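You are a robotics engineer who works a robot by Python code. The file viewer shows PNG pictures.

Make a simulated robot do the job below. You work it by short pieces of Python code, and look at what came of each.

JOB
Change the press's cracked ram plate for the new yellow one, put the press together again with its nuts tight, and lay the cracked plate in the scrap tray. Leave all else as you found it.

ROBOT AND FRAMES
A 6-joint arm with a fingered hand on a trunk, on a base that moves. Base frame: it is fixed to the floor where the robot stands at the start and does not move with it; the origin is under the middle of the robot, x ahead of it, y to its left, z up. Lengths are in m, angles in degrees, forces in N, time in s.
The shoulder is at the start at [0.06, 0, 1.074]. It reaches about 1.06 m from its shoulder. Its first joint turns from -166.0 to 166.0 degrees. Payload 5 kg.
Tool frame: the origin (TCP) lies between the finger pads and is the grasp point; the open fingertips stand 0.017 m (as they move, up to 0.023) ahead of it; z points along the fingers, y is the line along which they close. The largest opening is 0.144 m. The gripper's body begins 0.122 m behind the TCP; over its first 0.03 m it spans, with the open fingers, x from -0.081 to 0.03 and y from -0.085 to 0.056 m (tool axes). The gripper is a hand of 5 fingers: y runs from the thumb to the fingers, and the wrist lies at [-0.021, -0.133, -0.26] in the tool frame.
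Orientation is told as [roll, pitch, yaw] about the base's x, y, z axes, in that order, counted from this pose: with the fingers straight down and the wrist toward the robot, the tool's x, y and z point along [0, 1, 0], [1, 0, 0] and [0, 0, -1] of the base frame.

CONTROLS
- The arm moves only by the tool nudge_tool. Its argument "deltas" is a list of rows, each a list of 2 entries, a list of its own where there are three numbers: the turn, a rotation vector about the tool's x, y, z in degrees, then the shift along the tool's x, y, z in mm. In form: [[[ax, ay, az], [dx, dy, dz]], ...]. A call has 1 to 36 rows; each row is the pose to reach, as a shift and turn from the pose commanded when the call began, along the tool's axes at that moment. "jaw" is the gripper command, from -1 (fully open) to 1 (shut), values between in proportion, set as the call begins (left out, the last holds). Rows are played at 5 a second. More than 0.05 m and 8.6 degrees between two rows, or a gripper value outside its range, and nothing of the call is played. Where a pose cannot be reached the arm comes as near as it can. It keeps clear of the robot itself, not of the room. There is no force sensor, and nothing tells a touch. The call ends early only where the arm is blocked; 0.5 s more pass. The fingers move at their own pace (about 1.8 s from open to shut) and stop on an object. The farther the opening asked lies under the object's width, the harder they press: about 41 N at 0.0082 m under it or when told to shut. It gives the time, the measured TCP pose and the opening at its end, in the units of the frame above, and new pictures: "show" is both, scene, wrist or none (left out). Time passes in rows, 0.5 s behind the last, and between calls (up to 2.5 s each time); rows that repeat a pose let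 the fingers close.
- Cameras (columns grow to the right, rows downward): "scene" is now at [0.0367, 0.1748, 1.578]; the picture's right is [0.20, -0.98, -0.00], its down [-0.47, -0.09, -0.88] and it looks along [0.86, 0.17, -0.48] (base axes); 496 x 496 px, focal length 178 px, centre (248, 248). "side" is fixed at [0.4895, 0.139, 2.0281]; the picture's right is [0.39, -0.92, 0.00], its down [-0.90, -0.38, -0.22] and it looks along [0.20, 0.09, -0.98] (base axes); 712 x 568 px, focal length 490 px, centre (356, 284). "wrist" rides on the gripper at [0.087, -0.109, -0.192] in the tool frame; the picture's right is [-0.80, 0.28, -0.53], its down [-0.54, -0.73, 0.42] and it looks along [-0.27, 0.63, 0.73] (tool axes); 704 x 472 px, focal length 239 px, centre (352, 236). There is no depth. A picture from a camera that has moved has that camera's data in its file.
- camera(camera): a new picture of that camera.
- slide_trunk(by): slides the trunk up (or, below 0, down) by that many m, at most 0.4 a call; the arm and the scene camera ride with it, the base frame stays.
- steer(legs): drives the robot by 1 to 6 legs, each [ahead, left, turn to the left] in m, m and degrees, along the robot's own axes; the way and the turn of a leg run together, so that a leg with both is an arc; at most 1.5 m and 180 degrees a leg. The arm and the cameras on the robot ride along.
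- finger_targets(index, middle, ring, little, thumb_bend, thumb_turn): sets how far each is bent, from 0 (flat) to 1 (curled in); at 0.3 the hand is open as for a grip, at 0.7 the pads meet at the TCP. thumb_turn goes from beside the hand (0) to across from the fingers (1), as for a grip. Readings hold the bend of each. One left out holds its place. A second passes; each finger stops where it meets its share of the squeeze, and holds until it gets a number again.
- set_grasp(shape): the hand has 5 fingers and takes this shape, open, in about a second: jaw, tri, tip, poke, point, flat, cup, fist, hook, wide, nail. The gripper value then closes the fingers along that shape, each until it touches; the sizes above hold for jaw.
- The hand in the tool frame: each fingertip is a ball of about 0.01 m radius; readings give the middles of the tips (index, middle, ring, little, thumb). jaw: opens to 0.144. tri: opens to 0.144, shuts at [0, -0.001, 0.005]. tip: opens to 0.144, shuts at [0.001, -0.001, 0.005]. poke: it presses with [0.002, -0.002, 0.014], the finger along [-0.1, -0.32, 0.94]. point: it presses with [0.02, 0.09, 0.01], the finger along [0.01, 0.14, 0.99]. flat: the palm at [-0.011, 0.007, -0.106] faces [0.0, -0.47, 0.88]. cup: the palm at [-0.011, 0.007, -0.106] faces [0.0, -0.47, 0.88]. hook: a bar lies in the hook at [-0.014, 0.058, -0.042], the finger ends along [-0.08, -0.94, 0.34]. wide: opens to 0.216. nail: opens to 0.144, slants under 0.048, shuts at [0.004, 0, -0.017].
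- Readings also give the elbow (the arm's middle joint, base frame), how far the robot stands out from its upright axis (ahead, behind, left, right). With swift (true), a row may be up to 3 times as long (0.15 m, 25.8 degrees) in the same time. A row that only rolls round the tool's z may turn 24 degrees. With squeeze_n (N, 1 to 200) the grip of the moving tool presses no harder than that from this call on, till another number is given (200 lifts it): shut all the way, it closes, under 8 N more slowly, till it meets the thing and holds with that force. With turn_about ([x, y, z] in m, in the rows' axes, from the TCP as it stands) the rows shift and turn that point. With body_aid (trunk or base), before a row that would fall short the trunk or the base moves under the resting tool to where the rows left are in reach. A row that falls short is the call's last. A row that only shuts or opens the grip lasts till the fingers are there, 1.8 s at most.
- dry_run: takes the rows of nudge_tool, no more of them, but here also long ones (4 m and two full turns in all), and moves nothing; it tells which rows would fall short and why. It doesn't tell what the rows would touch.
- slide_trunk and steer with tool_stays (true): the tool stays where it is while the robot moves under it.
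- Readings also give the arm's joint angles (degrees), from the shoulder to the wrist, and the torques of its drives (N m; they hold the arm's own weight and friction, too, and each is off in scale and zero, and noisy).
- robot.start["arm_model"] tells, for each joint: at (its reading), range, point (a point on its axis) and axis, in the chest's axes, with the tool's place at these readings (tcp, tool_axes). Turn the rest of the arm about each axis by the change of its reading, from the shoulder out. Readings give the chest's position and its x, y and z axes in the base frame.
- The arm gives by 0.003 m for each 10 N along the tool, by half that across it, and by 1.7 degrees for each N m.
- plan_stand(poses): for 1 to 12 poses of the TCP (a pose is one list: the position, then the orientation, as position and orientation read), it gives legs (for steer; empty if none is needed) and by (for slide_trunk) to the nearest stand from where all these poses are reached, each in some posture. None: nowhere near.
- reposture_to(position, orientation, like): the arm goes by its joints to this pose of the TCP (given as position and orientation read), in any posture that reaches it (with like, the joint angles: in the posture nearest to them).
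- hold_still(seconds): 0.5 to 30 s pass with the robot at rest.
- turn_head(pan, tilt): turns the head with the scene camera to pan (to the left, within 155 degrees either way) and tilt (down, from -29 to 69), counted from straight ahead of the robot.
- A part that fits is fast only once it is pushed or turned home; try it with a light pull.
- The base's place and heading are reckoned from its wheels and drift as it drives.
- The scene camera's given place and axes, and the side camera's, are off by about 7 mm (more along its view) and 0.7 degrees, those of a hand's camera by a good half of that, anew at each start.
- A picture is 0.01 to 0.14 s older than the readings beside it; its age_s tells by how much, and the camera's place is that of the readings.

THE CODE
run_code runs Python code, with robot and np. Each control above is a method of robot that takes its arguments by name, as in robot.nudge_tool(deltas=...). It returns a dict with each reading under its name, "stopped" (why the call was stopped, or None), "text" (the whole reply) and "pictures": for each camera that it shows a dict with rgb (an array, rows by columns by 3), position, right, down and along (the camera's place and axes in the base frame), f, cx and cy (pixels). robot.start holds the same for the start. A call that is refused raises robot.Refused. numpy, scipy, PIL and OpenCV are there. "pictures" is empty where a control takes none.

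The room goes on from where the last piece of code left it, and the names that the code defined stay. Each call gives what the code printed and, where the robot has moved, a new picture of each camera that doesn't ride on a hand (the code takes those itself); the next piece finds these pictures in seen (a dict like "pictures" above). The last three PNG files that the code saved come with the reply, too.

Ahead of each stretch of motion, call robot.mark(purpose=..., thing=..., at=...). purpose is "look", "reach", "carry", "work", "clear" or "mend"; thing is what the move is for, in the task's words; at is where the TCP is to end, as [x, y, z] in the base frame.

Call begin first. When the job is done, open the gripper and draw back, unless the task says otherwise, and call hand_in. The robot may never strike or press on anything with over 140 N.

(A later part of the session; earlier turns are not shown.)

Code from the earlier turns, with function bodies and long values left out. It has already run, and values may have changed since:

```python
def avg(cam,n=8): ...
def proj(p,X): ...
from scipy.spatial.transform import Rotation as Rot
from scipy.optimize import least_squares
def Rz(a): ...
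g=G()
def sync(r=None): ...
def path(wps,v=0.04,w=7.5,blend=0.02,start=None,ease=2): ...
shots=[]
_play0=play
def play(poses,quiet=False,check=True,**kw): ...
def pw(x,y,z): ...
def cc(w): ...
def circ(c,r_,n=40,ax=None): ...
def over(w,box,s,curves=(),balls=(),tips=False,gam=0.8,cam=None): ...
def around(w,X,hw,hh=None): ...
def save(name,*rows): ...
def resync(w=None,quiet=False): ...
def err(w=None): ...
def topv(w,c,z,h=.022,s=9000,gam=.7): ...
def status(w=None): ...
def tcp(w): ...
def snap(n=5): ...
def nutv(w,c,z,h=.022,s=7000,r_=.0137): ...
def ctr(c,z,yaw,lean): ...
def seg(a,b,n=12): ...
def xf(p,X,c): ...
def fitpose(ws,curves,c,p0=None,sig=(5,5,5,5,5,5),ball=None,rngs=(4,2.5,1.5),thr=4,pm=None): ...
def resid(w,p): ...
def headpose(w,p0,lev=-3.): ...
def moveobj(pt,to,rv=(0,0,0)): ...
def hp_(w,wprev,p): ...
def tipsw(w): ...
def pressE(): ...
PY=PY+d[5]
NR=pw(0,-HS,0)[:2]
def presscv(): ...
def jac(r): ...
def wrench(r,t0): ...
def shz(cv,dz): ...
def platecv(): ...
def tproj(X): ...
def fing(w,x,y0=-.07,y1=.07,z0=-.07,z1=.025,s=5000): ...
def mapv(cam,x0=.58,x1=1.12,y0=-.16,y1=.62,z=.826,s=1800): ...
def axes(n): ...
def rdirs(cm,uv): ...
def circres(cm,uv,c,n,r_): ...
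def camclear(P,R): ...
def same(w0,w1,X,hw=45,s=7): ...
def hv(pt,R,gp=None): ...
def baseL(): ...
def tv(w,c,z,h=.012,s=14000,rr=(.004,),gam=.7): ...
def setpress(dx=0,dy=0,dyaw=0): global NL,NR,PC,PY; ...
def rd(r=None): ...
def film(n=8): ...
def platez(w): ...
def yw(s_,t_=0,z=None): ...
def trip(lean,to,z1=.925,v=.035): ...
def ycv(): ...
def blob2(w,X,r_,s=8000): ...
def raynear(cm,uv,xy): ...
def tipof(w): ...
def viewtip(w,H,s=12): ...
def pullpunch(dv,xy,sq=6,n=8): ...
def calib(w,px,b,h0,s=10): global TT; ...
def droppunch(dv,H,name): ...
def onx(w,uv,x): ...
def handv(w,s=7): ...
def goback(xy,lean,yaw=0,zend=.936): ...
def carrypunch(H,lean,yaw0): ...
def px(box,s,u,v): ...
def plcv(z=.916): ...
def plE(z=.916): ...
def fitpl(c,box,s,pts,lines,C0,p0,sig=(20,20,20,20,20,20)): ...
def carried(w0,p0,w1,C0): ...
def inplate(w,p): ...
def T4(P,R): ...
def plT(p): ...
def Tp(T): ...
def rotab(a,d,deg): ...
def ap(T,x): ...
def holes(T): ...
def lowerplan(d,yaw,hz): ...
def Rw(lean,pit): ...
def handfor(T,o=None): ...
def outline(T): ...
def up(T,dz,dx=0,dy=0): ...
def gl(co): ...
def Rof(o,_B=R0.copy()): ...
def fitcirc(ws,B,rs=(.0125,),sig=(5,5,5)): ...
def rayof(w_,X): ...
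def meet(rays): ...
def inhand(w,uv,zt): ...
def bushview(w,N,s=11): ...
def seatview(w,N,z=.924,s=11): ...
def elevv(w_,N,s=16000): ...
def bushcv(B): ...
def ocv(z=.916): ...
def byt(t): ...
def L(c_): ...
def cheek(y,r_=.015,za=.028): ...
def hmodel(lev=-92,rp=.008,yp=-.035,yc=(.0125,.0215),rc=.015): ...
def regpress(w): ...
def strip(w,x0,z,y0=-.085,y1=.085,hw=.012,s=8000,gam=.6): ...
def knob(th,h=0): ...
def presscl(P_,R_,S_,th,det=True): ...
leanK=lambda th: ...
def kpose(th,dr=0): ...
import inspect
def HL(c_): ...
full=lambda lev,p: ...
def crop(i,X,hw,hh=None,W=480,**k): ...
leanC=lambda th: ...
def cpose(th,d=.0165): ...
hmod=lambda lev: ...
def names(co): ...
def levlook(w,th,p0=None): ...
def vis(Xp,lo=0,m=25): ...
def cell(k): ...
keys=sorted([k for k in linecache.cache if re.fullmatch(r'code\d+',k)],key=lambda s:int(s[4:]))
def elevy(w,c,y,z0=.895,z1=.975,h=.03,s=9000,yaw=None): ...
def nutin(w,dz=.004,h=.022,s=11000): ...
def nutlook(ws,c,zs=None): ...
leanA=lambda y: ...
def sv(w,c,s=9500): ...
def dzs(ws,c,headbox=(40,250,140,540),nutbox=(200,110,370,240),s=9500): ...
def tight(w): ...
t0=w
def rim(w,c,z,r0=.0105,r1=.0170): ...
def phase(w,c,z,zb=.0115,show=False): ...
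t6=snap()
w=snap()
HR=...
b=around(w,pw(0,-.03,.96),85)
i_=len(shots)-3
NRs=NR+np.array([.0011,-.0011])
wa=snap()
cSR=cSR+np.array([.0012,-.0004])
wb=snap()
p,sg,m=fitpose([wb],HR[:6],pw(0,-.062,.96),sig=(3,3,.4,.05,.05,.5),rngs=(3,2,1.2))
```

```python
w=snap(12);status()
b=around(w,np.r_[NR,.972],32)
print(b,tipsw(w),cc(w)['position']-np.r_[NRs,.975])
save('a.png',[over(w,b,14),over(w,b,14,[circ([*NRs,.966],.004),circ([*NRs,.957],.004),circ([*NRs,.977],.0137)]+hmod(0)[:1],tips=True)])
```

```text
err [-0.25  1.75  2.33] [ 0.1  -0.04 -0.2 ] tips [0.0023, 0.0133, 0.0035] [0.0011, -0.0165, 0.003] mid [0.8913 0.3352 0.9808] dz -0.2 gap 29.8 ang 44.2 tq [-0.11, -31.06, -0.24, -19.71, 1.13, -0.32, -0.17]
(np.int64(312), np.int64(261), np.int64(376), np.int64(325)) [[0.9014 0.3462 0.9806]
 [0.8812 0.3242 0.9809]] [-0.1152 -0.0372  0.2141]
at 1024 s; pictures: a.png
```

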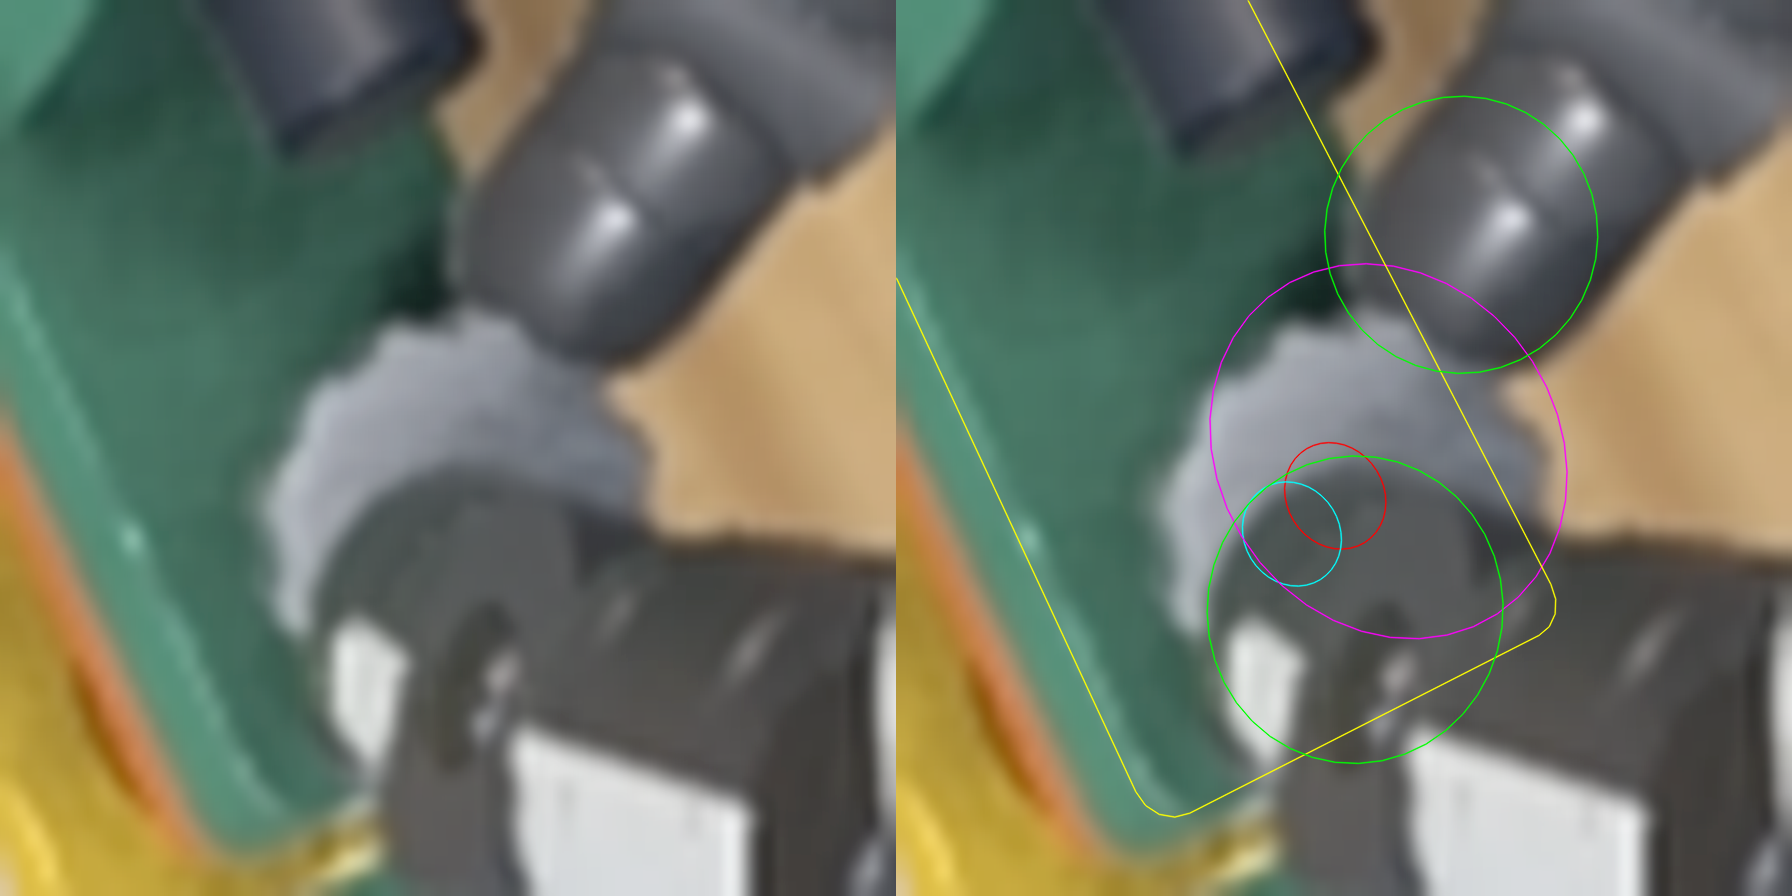

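```python
print(g.r['bend'],g.r['width'])
for s_ in shots[-8:]: print(s_['r']['bend'],s_['r']['fingertips'][0],s_['r']['fingertips'][4])
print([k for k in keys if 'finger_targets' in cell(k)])
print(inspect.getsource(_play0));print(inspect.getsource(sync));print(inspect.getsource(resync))
# fit of the top face
pts=np.array([px(b,14,*q_) for q_ in [(290,632),(265,510),(308,402),(385,325),(478,308),(655,455)]])
cm=cc(w);tp=tipsw(w)
def model(x_):
    Rn=Rot.from_rotvec(np.radians([x_[3],x_[4],0])).as_matrix();a=np.radians(x_[5]-30*np.array([0,1,2,3,4,6.]))
    return np.r_[NRs,.976]+x_[:3]/1000,Rn,a
def res_(x_):
    C_,Rn,a=model(x_);Pq=C_+(np.c_[np.cos(a),np.sin(a),0*a]*.0139)@Rn.T
    e=(proj(cm,Pq)-pts).ravel()/.4
    tl=(tp[1]-C_)@Rn;il=(tp[0]-C_)@Rn
    return np.r_[e,(tl[2]-.0085)/.001,(np.hypot(max(np.hypot(*il[:2])-.0135,0),max(il[2],0))-.008)/.0012]
for x0 in ([-3,-3,0,15,-20,170],[-3,-3,0,5,-30,170],[-3,-3,0,25,-10,170]):
    s=least_squares(res_,np.array(x0,float));C_,Rn,a=model(s.x);n_=Rn[:,2]
    print(s.x.round(1),round(s.cost,1),'tilt %.0f az %.0f'%(np.degrees(np.arccos(n_[2])),np.degrees(np.arctan2(n_[1],n_[0]))%360),'stud top in nut',((np.r_[NRs,.966]-C_)@Rn*1000).round(1),'thumb',((tp[1]-C_)@Rn*1000).round(1),'index',((tp[0]-C_)@Rn*1000).round(1))
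cq=[C_+(np.c_[np.cos(a_),np.sin(a_),0*a_]*r_q+[0,0,z_])@Rn.T for a_ in [np.linspace(0,2*np.pi,50)] for r_q,z_ in ((.0137,0),(.0137,-.0115),(.0043,0))]
save('a.png',over(w,b,14,cq))
```

```text
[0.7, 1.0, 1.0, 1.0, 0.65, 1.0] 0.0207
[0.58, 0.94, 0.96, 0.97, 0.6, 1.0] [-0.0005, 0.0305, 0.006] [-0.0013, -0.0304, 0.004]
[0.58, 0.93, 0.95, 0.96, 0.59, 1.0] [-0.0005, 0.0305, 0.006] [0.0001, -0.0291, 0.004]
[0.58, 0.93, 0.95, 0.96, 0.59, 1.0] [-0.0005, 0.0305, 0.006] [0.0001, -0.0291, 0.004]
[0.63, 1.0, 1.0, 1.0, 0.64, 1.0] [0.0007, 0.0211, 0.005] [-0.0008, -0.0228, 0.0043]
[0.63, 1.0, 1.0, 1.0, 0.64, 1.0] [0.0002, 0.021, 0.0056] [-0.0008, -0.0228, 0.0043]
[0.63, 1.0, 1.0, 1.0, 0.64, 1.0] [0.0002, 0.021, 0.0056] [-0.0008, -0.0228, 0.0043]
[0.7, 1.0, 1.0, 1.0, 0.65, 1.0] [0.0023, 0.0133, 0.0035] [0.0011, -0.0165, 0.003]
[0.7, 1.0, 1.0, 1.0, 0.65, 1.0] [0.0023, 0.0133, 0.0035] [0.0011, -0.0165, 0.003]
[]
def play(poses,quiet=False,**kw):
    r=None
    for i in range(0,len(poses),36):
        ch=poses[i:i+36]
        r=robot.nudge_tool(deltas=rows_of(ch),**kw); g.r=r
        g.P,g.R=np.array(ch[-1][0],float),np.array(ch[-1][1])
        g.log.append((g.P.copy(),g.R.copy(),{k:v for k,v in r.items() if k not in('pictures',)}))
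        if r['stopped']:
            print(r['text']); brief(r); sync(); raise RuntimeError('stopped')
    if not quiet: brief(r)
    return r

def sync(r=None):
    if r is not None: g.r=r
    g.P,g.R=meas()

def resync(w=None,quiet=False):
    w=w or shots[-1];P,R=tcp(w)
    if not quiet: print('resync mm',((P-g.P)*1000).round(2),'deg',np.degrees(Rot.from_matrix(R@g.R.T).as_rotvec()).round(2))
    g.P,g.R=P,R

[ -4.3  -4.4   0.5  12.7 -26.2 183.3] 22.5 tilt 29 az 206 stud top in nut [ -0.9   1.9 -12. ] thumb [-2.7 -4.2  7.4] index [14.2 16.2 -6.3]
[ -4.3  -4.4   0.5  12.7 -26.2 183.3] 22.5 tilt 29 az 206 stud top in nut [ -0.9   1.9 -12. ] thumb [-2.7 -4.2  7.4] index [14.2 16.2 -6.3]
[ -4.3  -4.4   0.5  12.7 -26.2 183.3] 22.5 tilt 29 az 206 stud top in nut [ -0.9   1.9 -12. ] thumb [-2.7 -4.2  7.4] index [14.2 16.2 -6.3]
at 1024 s; pictures: a.png
```

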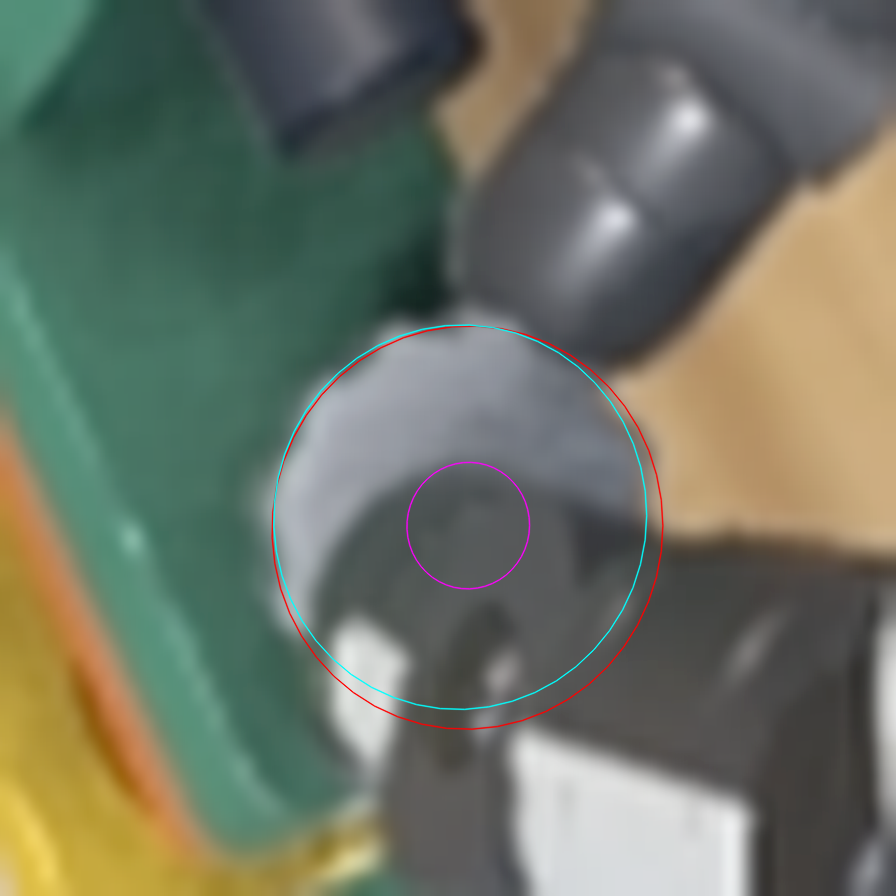

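```python
robot.mark(purpose="mend",thing="right nut",at=[float(v) for v in g.P])
r=robot.finger_targets(index=0.635);g.r=r;print(r['stopped'],r['bend'],r['width'],r.get('shape'))
wc=snap(8);status();print(tipsw(wc))
save('a.png',[over(w,b,13),over(wc,around(wc,np.r_[NR,.972],32),13)])
```

```text
None [0.63, 1.0, 1.0, 1.0, 0.64, 1.0] 0.0288 fingers
err [-0.57  0.5  -0.87] [-0.05  0.04 -0.12] tips [-0.0006, 0.0235, 0.0031] [-0.0002, -0.0202, 0.0038] mid [0.895  0.3255 0.9978] dz 42.3 gap 54.2 ang 17.2 tq [-0.96, -36.7, -0.43, -21.98, 2.37, 0.31, -0.02]
[[0.9109 0.3314 1.019 ]
 [0.8791 0.3195 0.9767]]
at 1025 s; pictures: scene, side, a.png
```

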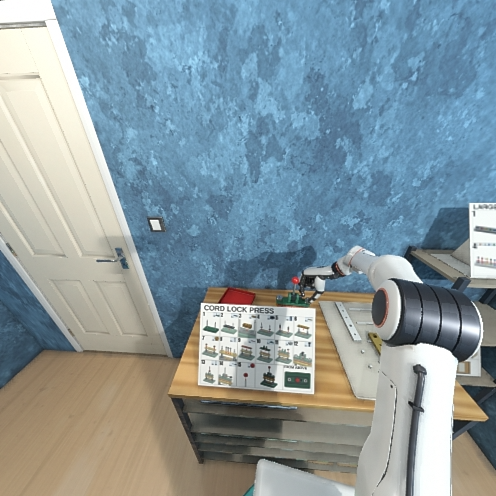

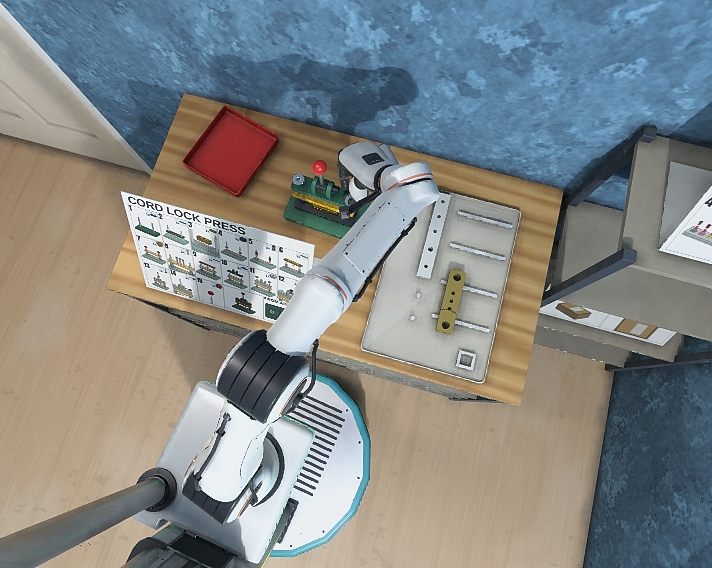

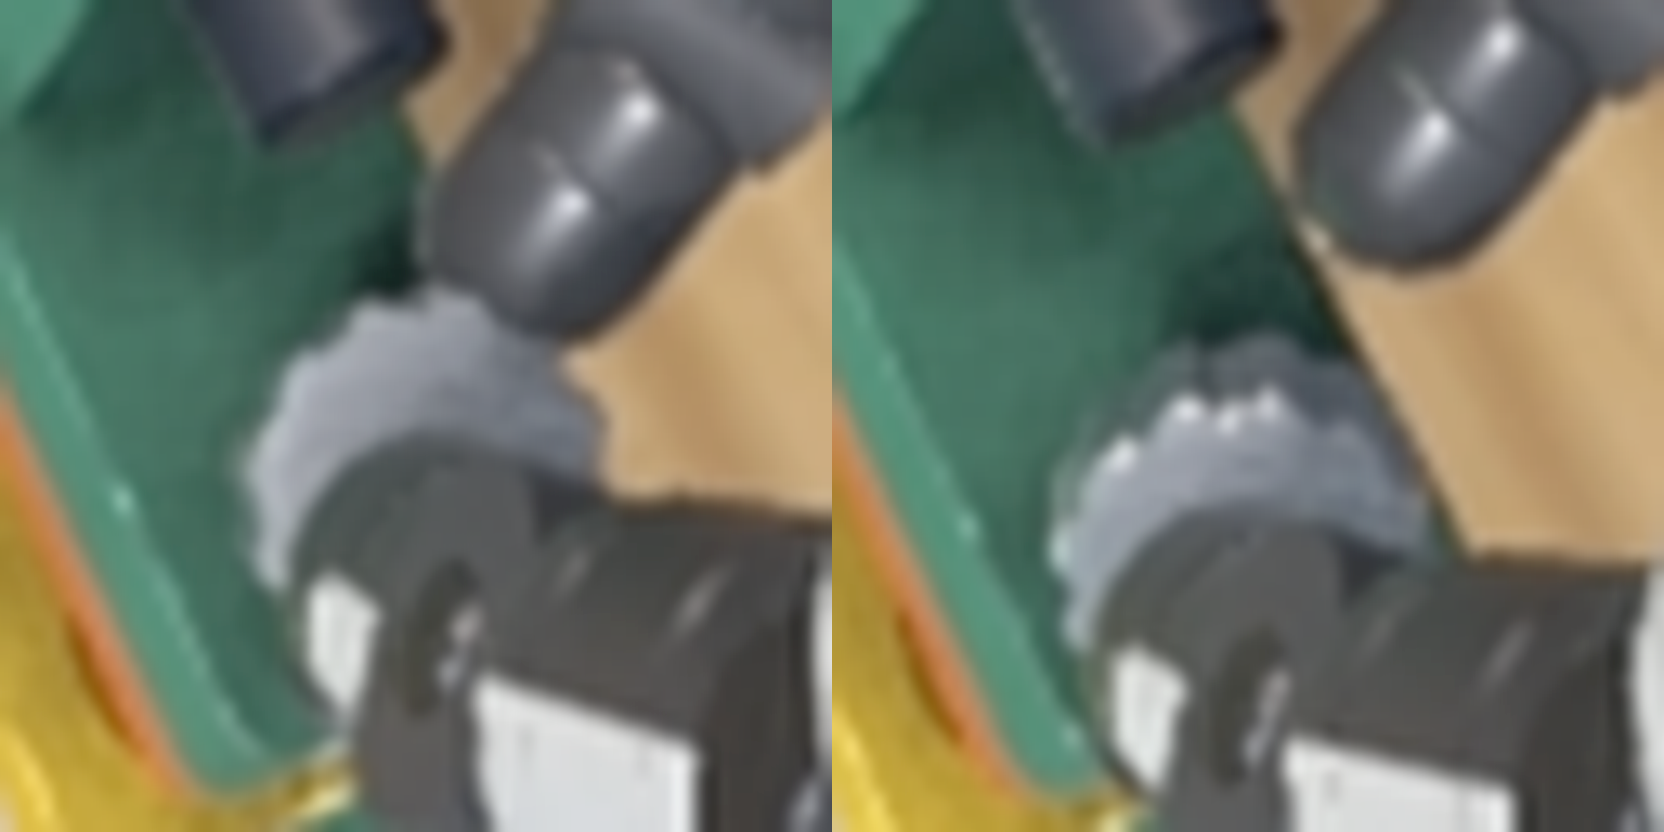

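```python
def tips2(w):
    P_,R_=tcp(w);return P_+np.array(w['r']['fingertips'])[[0,4]]@R_.T
wc=snap(14);b=around(wc,np.r_[NR,.972]+[-.003,-.004,0],24)
print(tips2(wc),b)
im=over(wc,b,20,gam=.6)
sd=seen['side'];u_,v_=proj(sd,np.r_[NR,.97]);print(u_,v_)
sc_=avg('scene',6);u2,v2=proj(sc_,np.r_[NR,.97]);print(u2,v2)
save('a.png',[im,over(sc_,(int(u2)-14,int(v2)-14,int(u2)+14,int(v2)+14),30)])
```

```text
[[0.9101 0.3502 0.9773]
 [0.8789 0.3196 0.9768]] (np.int64(320), np.int64(272), np.int64(368), np.int64(320))
345.6987413580975 196.95197349760932
304.7964260231971 298.3025679525142
at 1025 s; pictures: a.png
```

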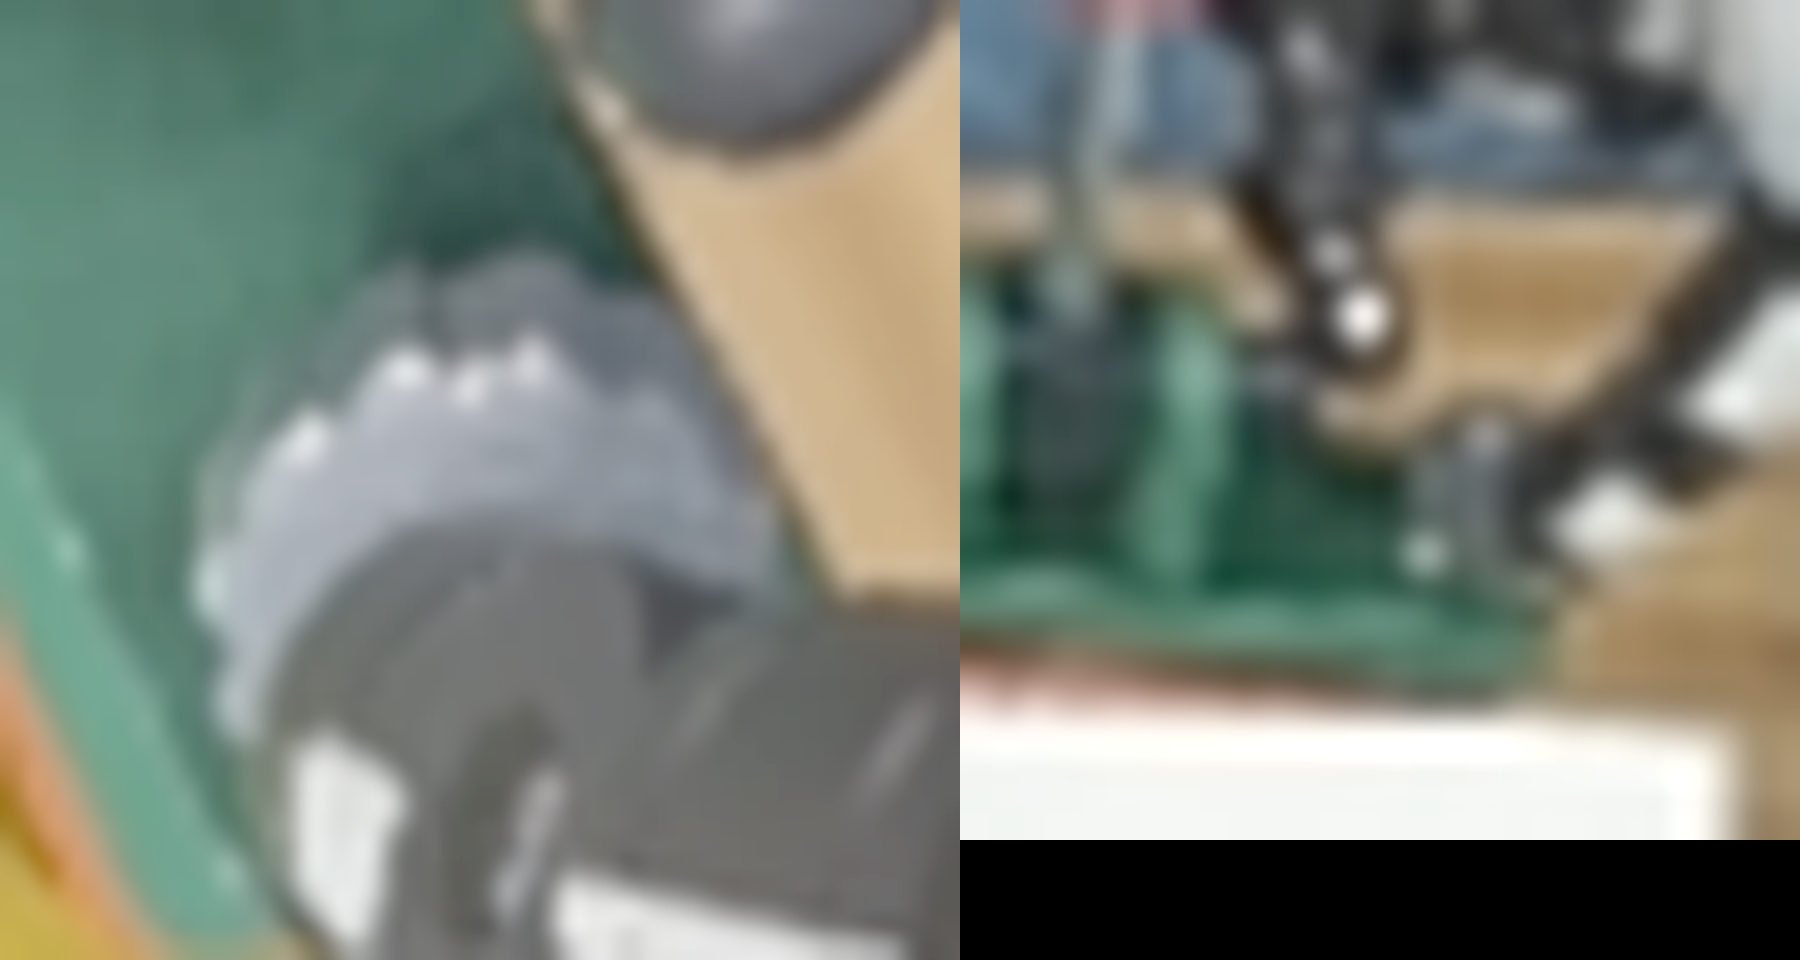

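```python
topP=np.array([px(b,20,*q_) for q_ in [(225,730),(200,585),(290,435),(405,350),(535,340),(650,378),(740,480)]])
botP=np.array([px(b,20,*q_) for q_ in [(400,262),(530,250),(650,290)]])
cm=cc(wc);tp=tips2(wc)
def res2(x_):
    Rn=Rot.from_rotvec(np.radians([x_[3],x_[4],0])).as_matrix();C_=np.r_[NRs,.976]+x_[:3]/1000
    a=np.radians(x_[5]-30*np.arange(7));U=np.c_[np.cos(a),np.sin(a),0*a]*.0138
    e=(proj(cm,C_+U@Rn.T)-topP).ravel()/.6
    e2=(proj(cm,C_+(U[3:6]+[0,0,-.0118])@Rn.T)-botP).ravel()/.6
    tl=(tp[1]-C_)@Rn
    return np.r_[e,e2,(tl[2]-.009)/.001]
s=least_squares(res2,np.array([-6,-8,-3,30,-30,180.]));x_=s.x
Rn=Rot.from_rotvec(np.radians([x_[3],x_[4],0])).as_matrix();C_=np.r_[NRs,.976]+x_[:3]/1000;n_=Rn[:,2]
print(x_.round(1),round(s.cost,1),np.sqrt(np.diag(np.linalg.inv(s.jac.T@s.jac))).round(1),'tilt %.0f az %.0f'%(np.degrees(np.arccos(n_[2])),np.degrees(np.arctan2(n_[1],n_[0]))%360),'stud top in nut',((np.r_[NRs,.966]-C_)@Rn*1000).round(1),'thumb',((tp[1]-C_)@Rn*1000).round(1))
a_=np.linspace(0,2*np.pi,50)
cq=[C_+(np.c_[np.cos(a_),np.sin(a_),0*a_]*r_q+[0,0,z_])@Rn.T for r_q,z_ in ((.0137,0),(.0137,-.0118),(.0043,0))]
low=cq[1][cq[1][:,2].argmin()];print('lowest',low,(low-np.r_[NRs,0])@Rz(PY),'top low',cq[0][:,2].min())
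save('a.png',[over(wc,b,16,cq,gam=.6),over(shots[40],around(shots[40],tipsw(shots[40]).mean(0),40),9)],[over(shots[i_],around(shots[i_],tipsw(shots[i_]).mean(0),30),9) for i_ in (68,69,245)])
```

```text
[ -6.4  -8.4  -3.7  30.9 -32.4 185.7] 10.2 [0.5 0.2 0.9 2.4 2.3 1.1] tilt 45 az 224 stud top in nut [  1.    3.2 -11.9] thumb [-1.6 -2.3  9. ]
lowest [0.883  0.3254 0.9543] [-0.0085 -0.0084  0.9543] top low 0.962673248725205
at 1025 s; pictures: a.png
```

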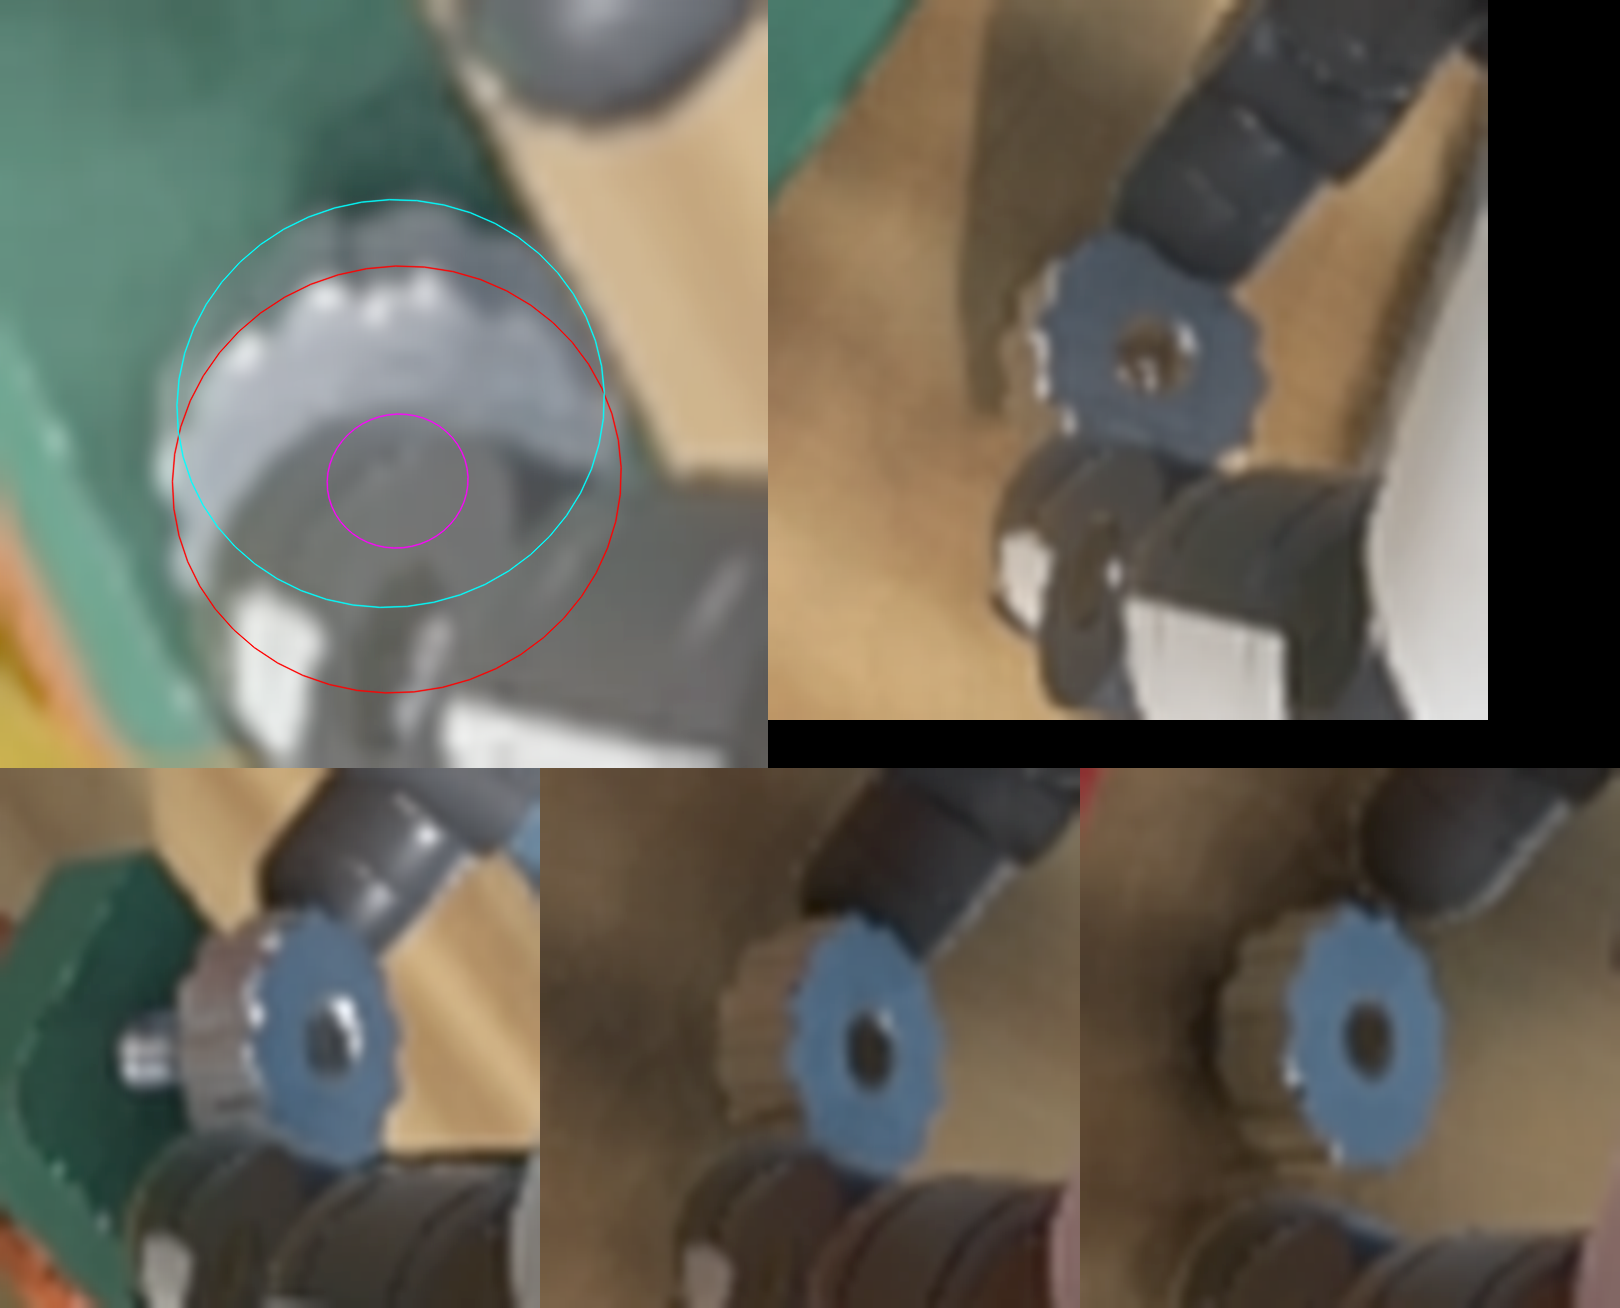

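```python
Pq,Rq=g.P.copy(),g.R.copy();uq=np.array([np.cos(np.radians(50)),np.sin(np.radians(50)),0])
mv=lambda u,z:(Pq+uq*u/1000+[0,0,z/1000],Rq)
robot.mark(purpose="mend",thing="right nut",at=[float(v) for v in mv(17,8)[0]])
r=play([mv(1.5,1.2),mv(3,2.8),mv(4.5,4.3),mv(6,5.8)],quiet=True)
wd_=snap(8)
def st2(w):
    t=tips2(w);print('err',*err(w),'thumb',t[1],'u %.1f'%((t[1]-np.r_[NRs,0])@uq*1000),w['r']['fingertips'][4],w['r']['joint torques'])
st2(wd_)
def cr(w,s=14): return over(w,around(w,np.r_[NRs,.972],30),s,gam=.65)
save('a.png',[cr(wc),cr(wd_)])
```

```text
err [-0.67  0.19 -1.69] [-0.15  0.11 -0.16] thumb [0.8811 0.3226 0.9821] u -15.2 [0.0002, -0.0223, 0.0035] [-1.66, -37.1, 0.09, -22.94, 2.61, 0.61, 0.14]
at 1026 s; pictures: scene, side, a.png
```

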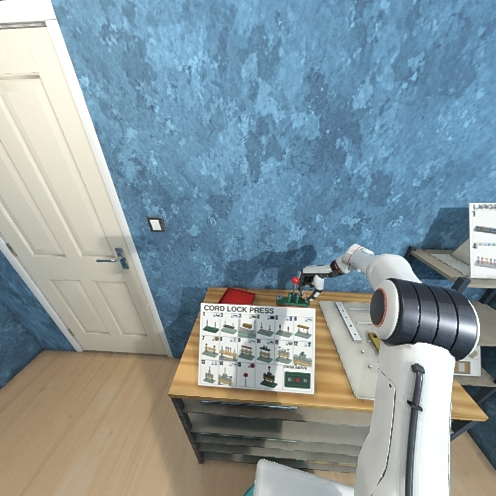

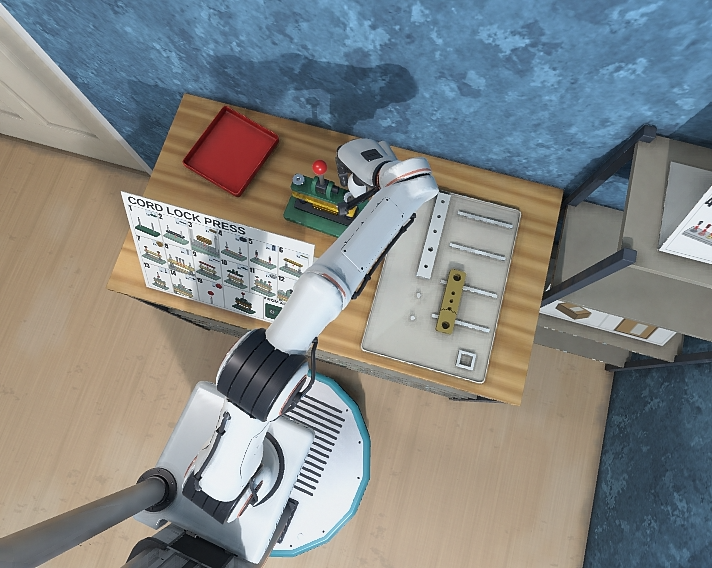

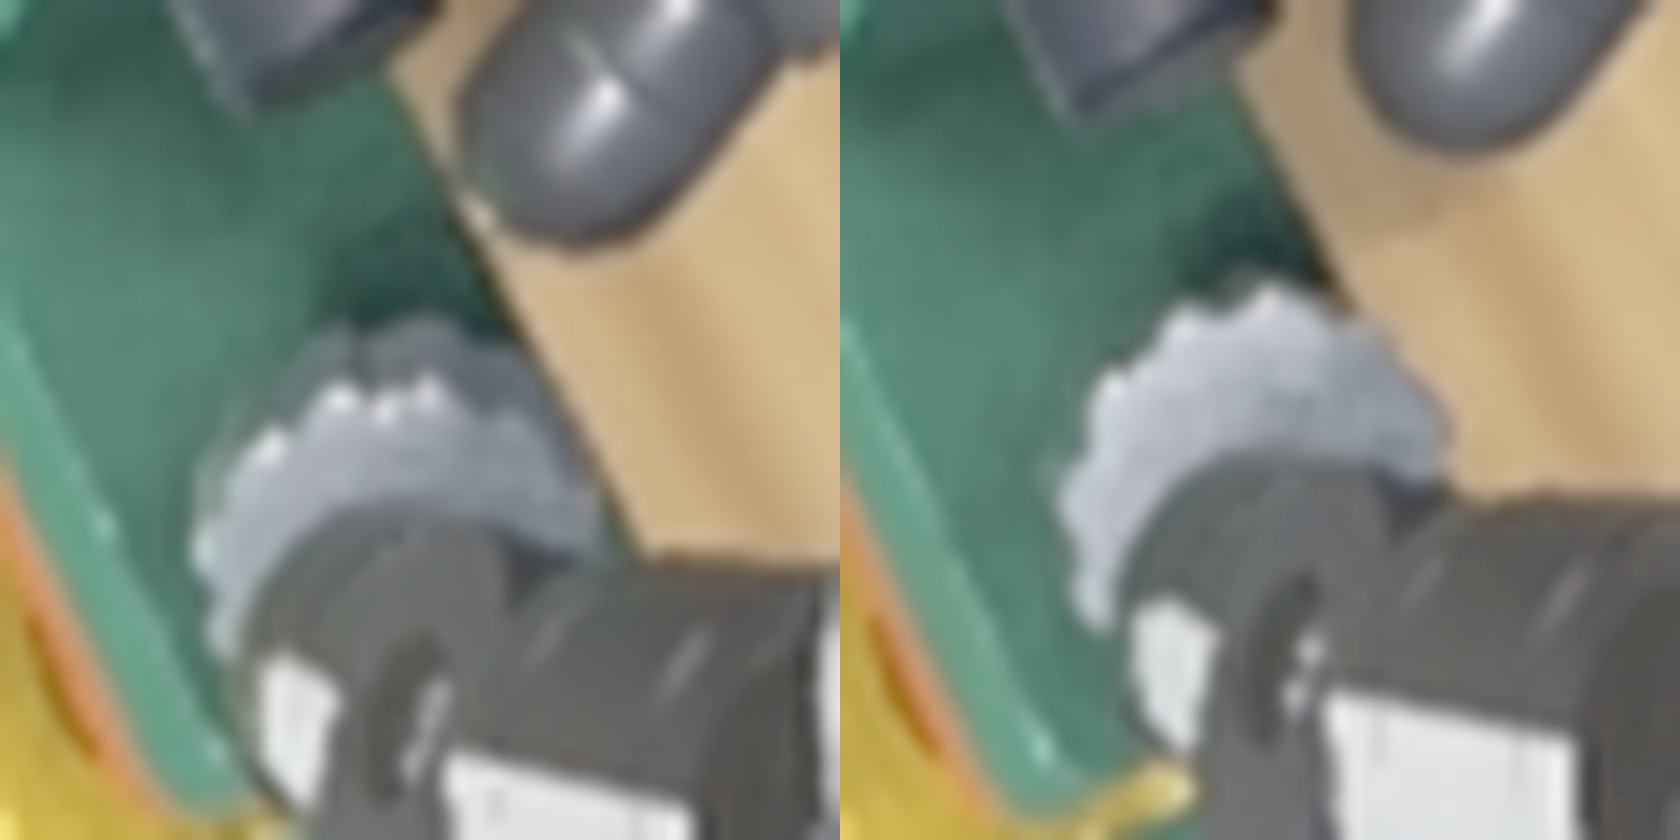

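```python
r=play([mv(7.5,6.6),mv(9,7.3),mv(10.5,7.9),mv(12,8.4)],quiet=True)
we_=snap(8);st2(we_)
save('a.png',[cr(wd_),cr(we_)],[topv(x_,NRs,.978,.022,12000) for x_ in (wd_,we_)])
```

```text
err [-1.2  -0.82 -0.53] [-0.18  0.02 -0.2 ] thumb [0.8864 0.3267 0.9853] u -8.6 [-0.0009, -0.0205, 0.0039] [-2.01, -35.27, -0.57, -22.28, 2.37, 0.5, 0.01]
at 1028 s; pictures: scene, side, a.png
```

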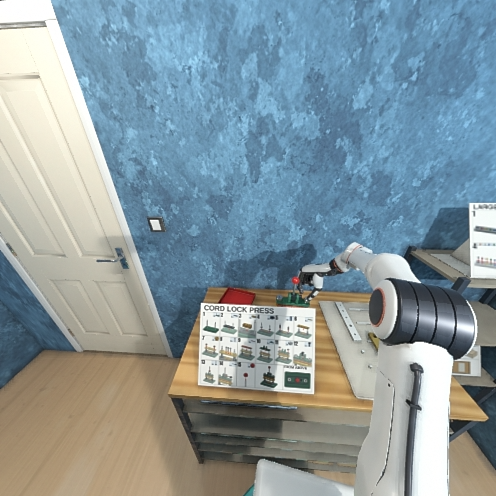

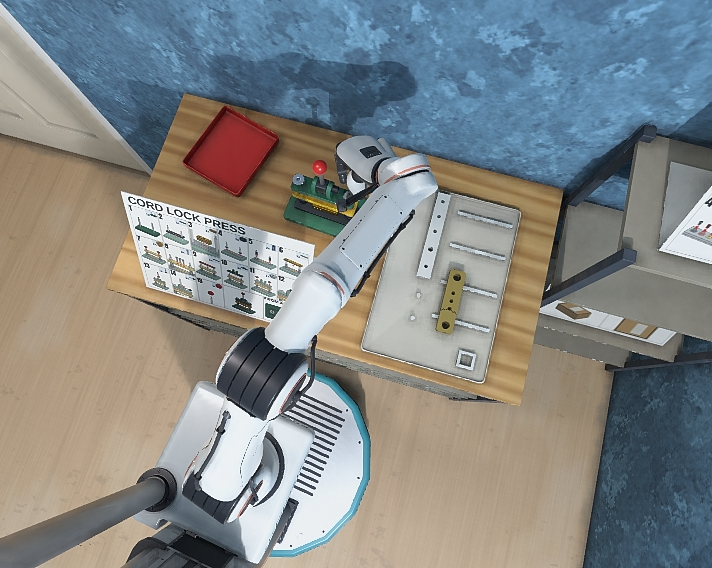

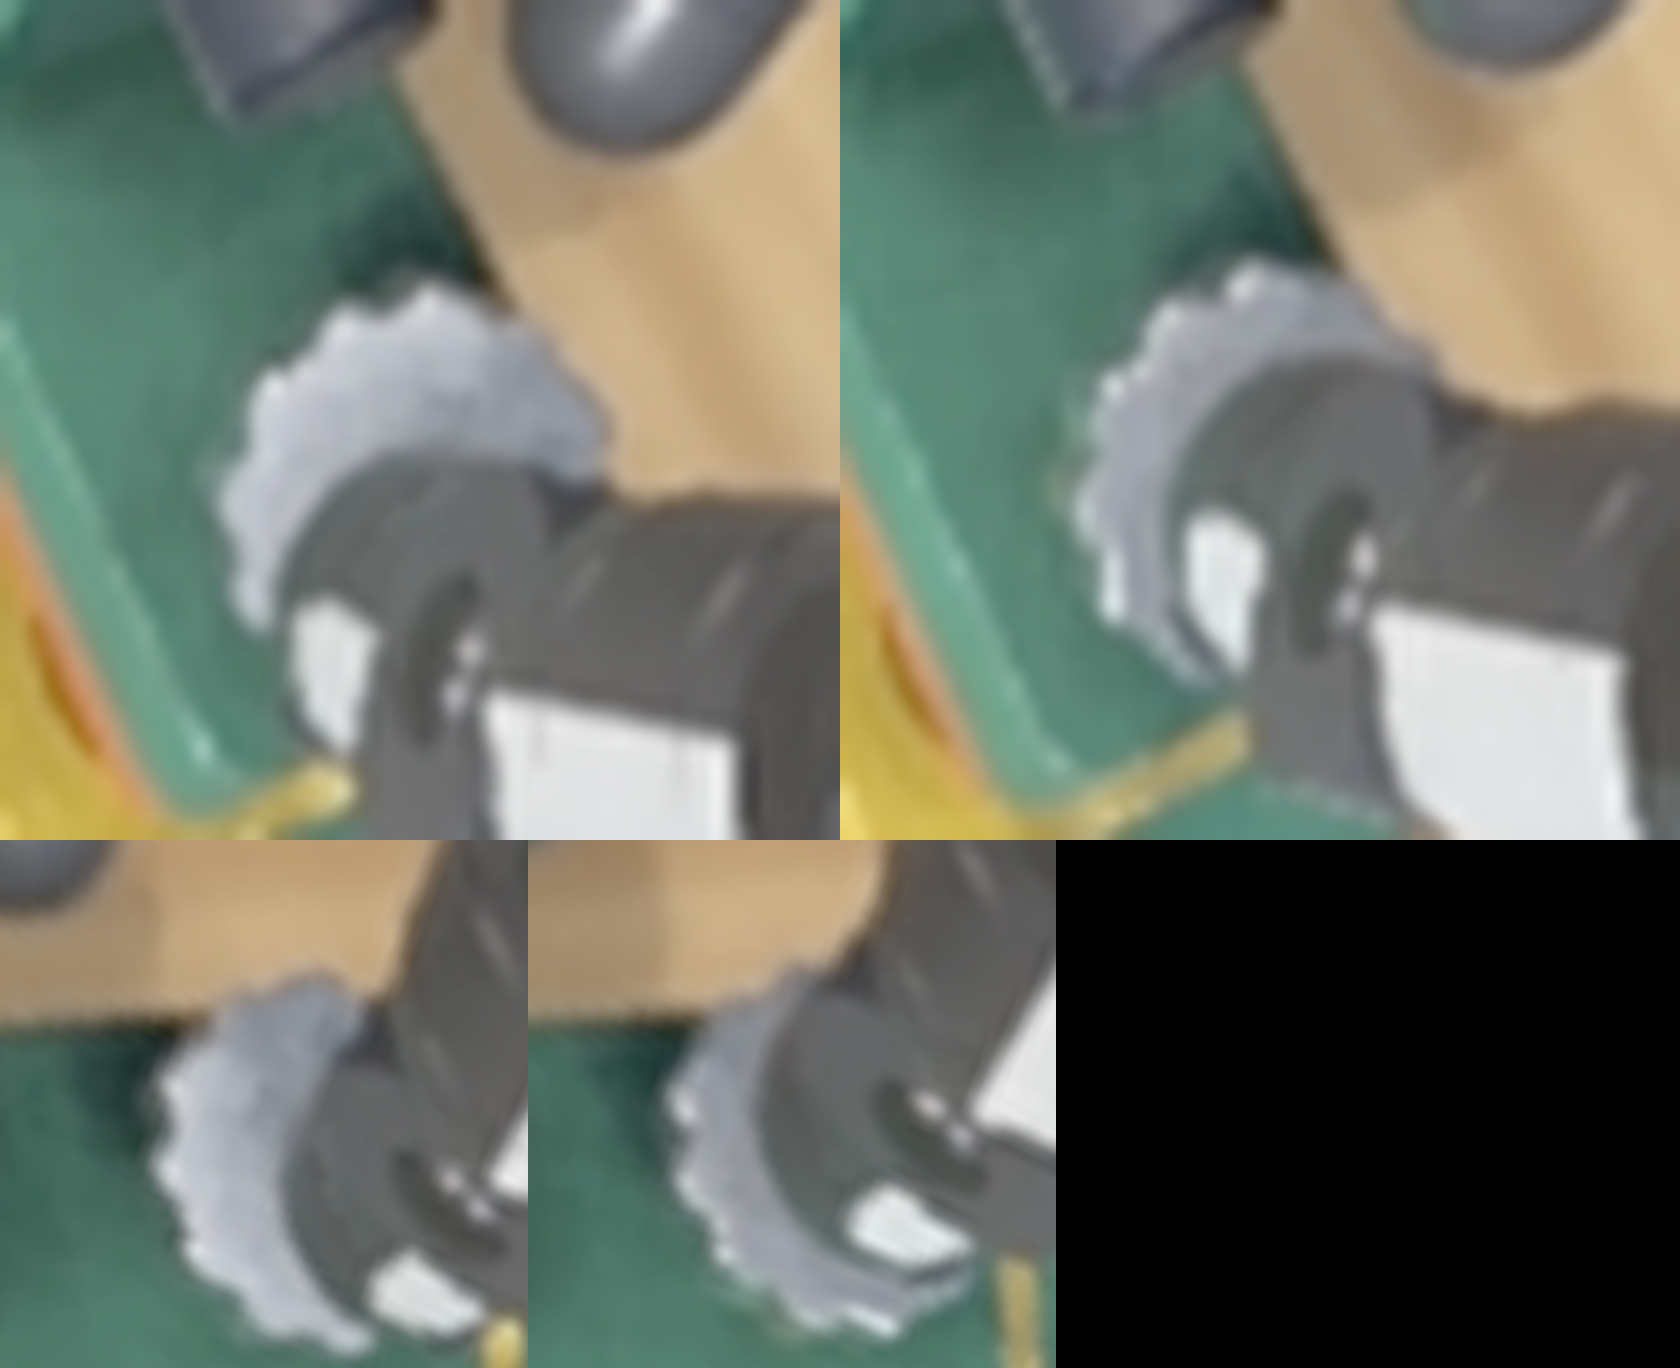

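```python
r=play([mv(13.5,9.0),mv(15,9.5),mv(16.5,9.8),mv(18,10.0)],quiet=True)
wf_=snap(8);st2(wf_)
save('a.png',[cr(we_),cr(wf_)],[nutv(x_,NRs,.978,.022,12000) for x_ in (we_,wf_)])
```

```text
err [-0.06 -0.07  1.32] [-0.29  0.03 -0.2 ] thumb [0.8907 0.3335 0.9889] u -0.7 [0.0006, -0.02, 0.004] [-0.71, -33.98, -0.67, -21.15, 2.1, 0.15, -0.14]
at 1029 s; pictures: scene, side, a.png
```

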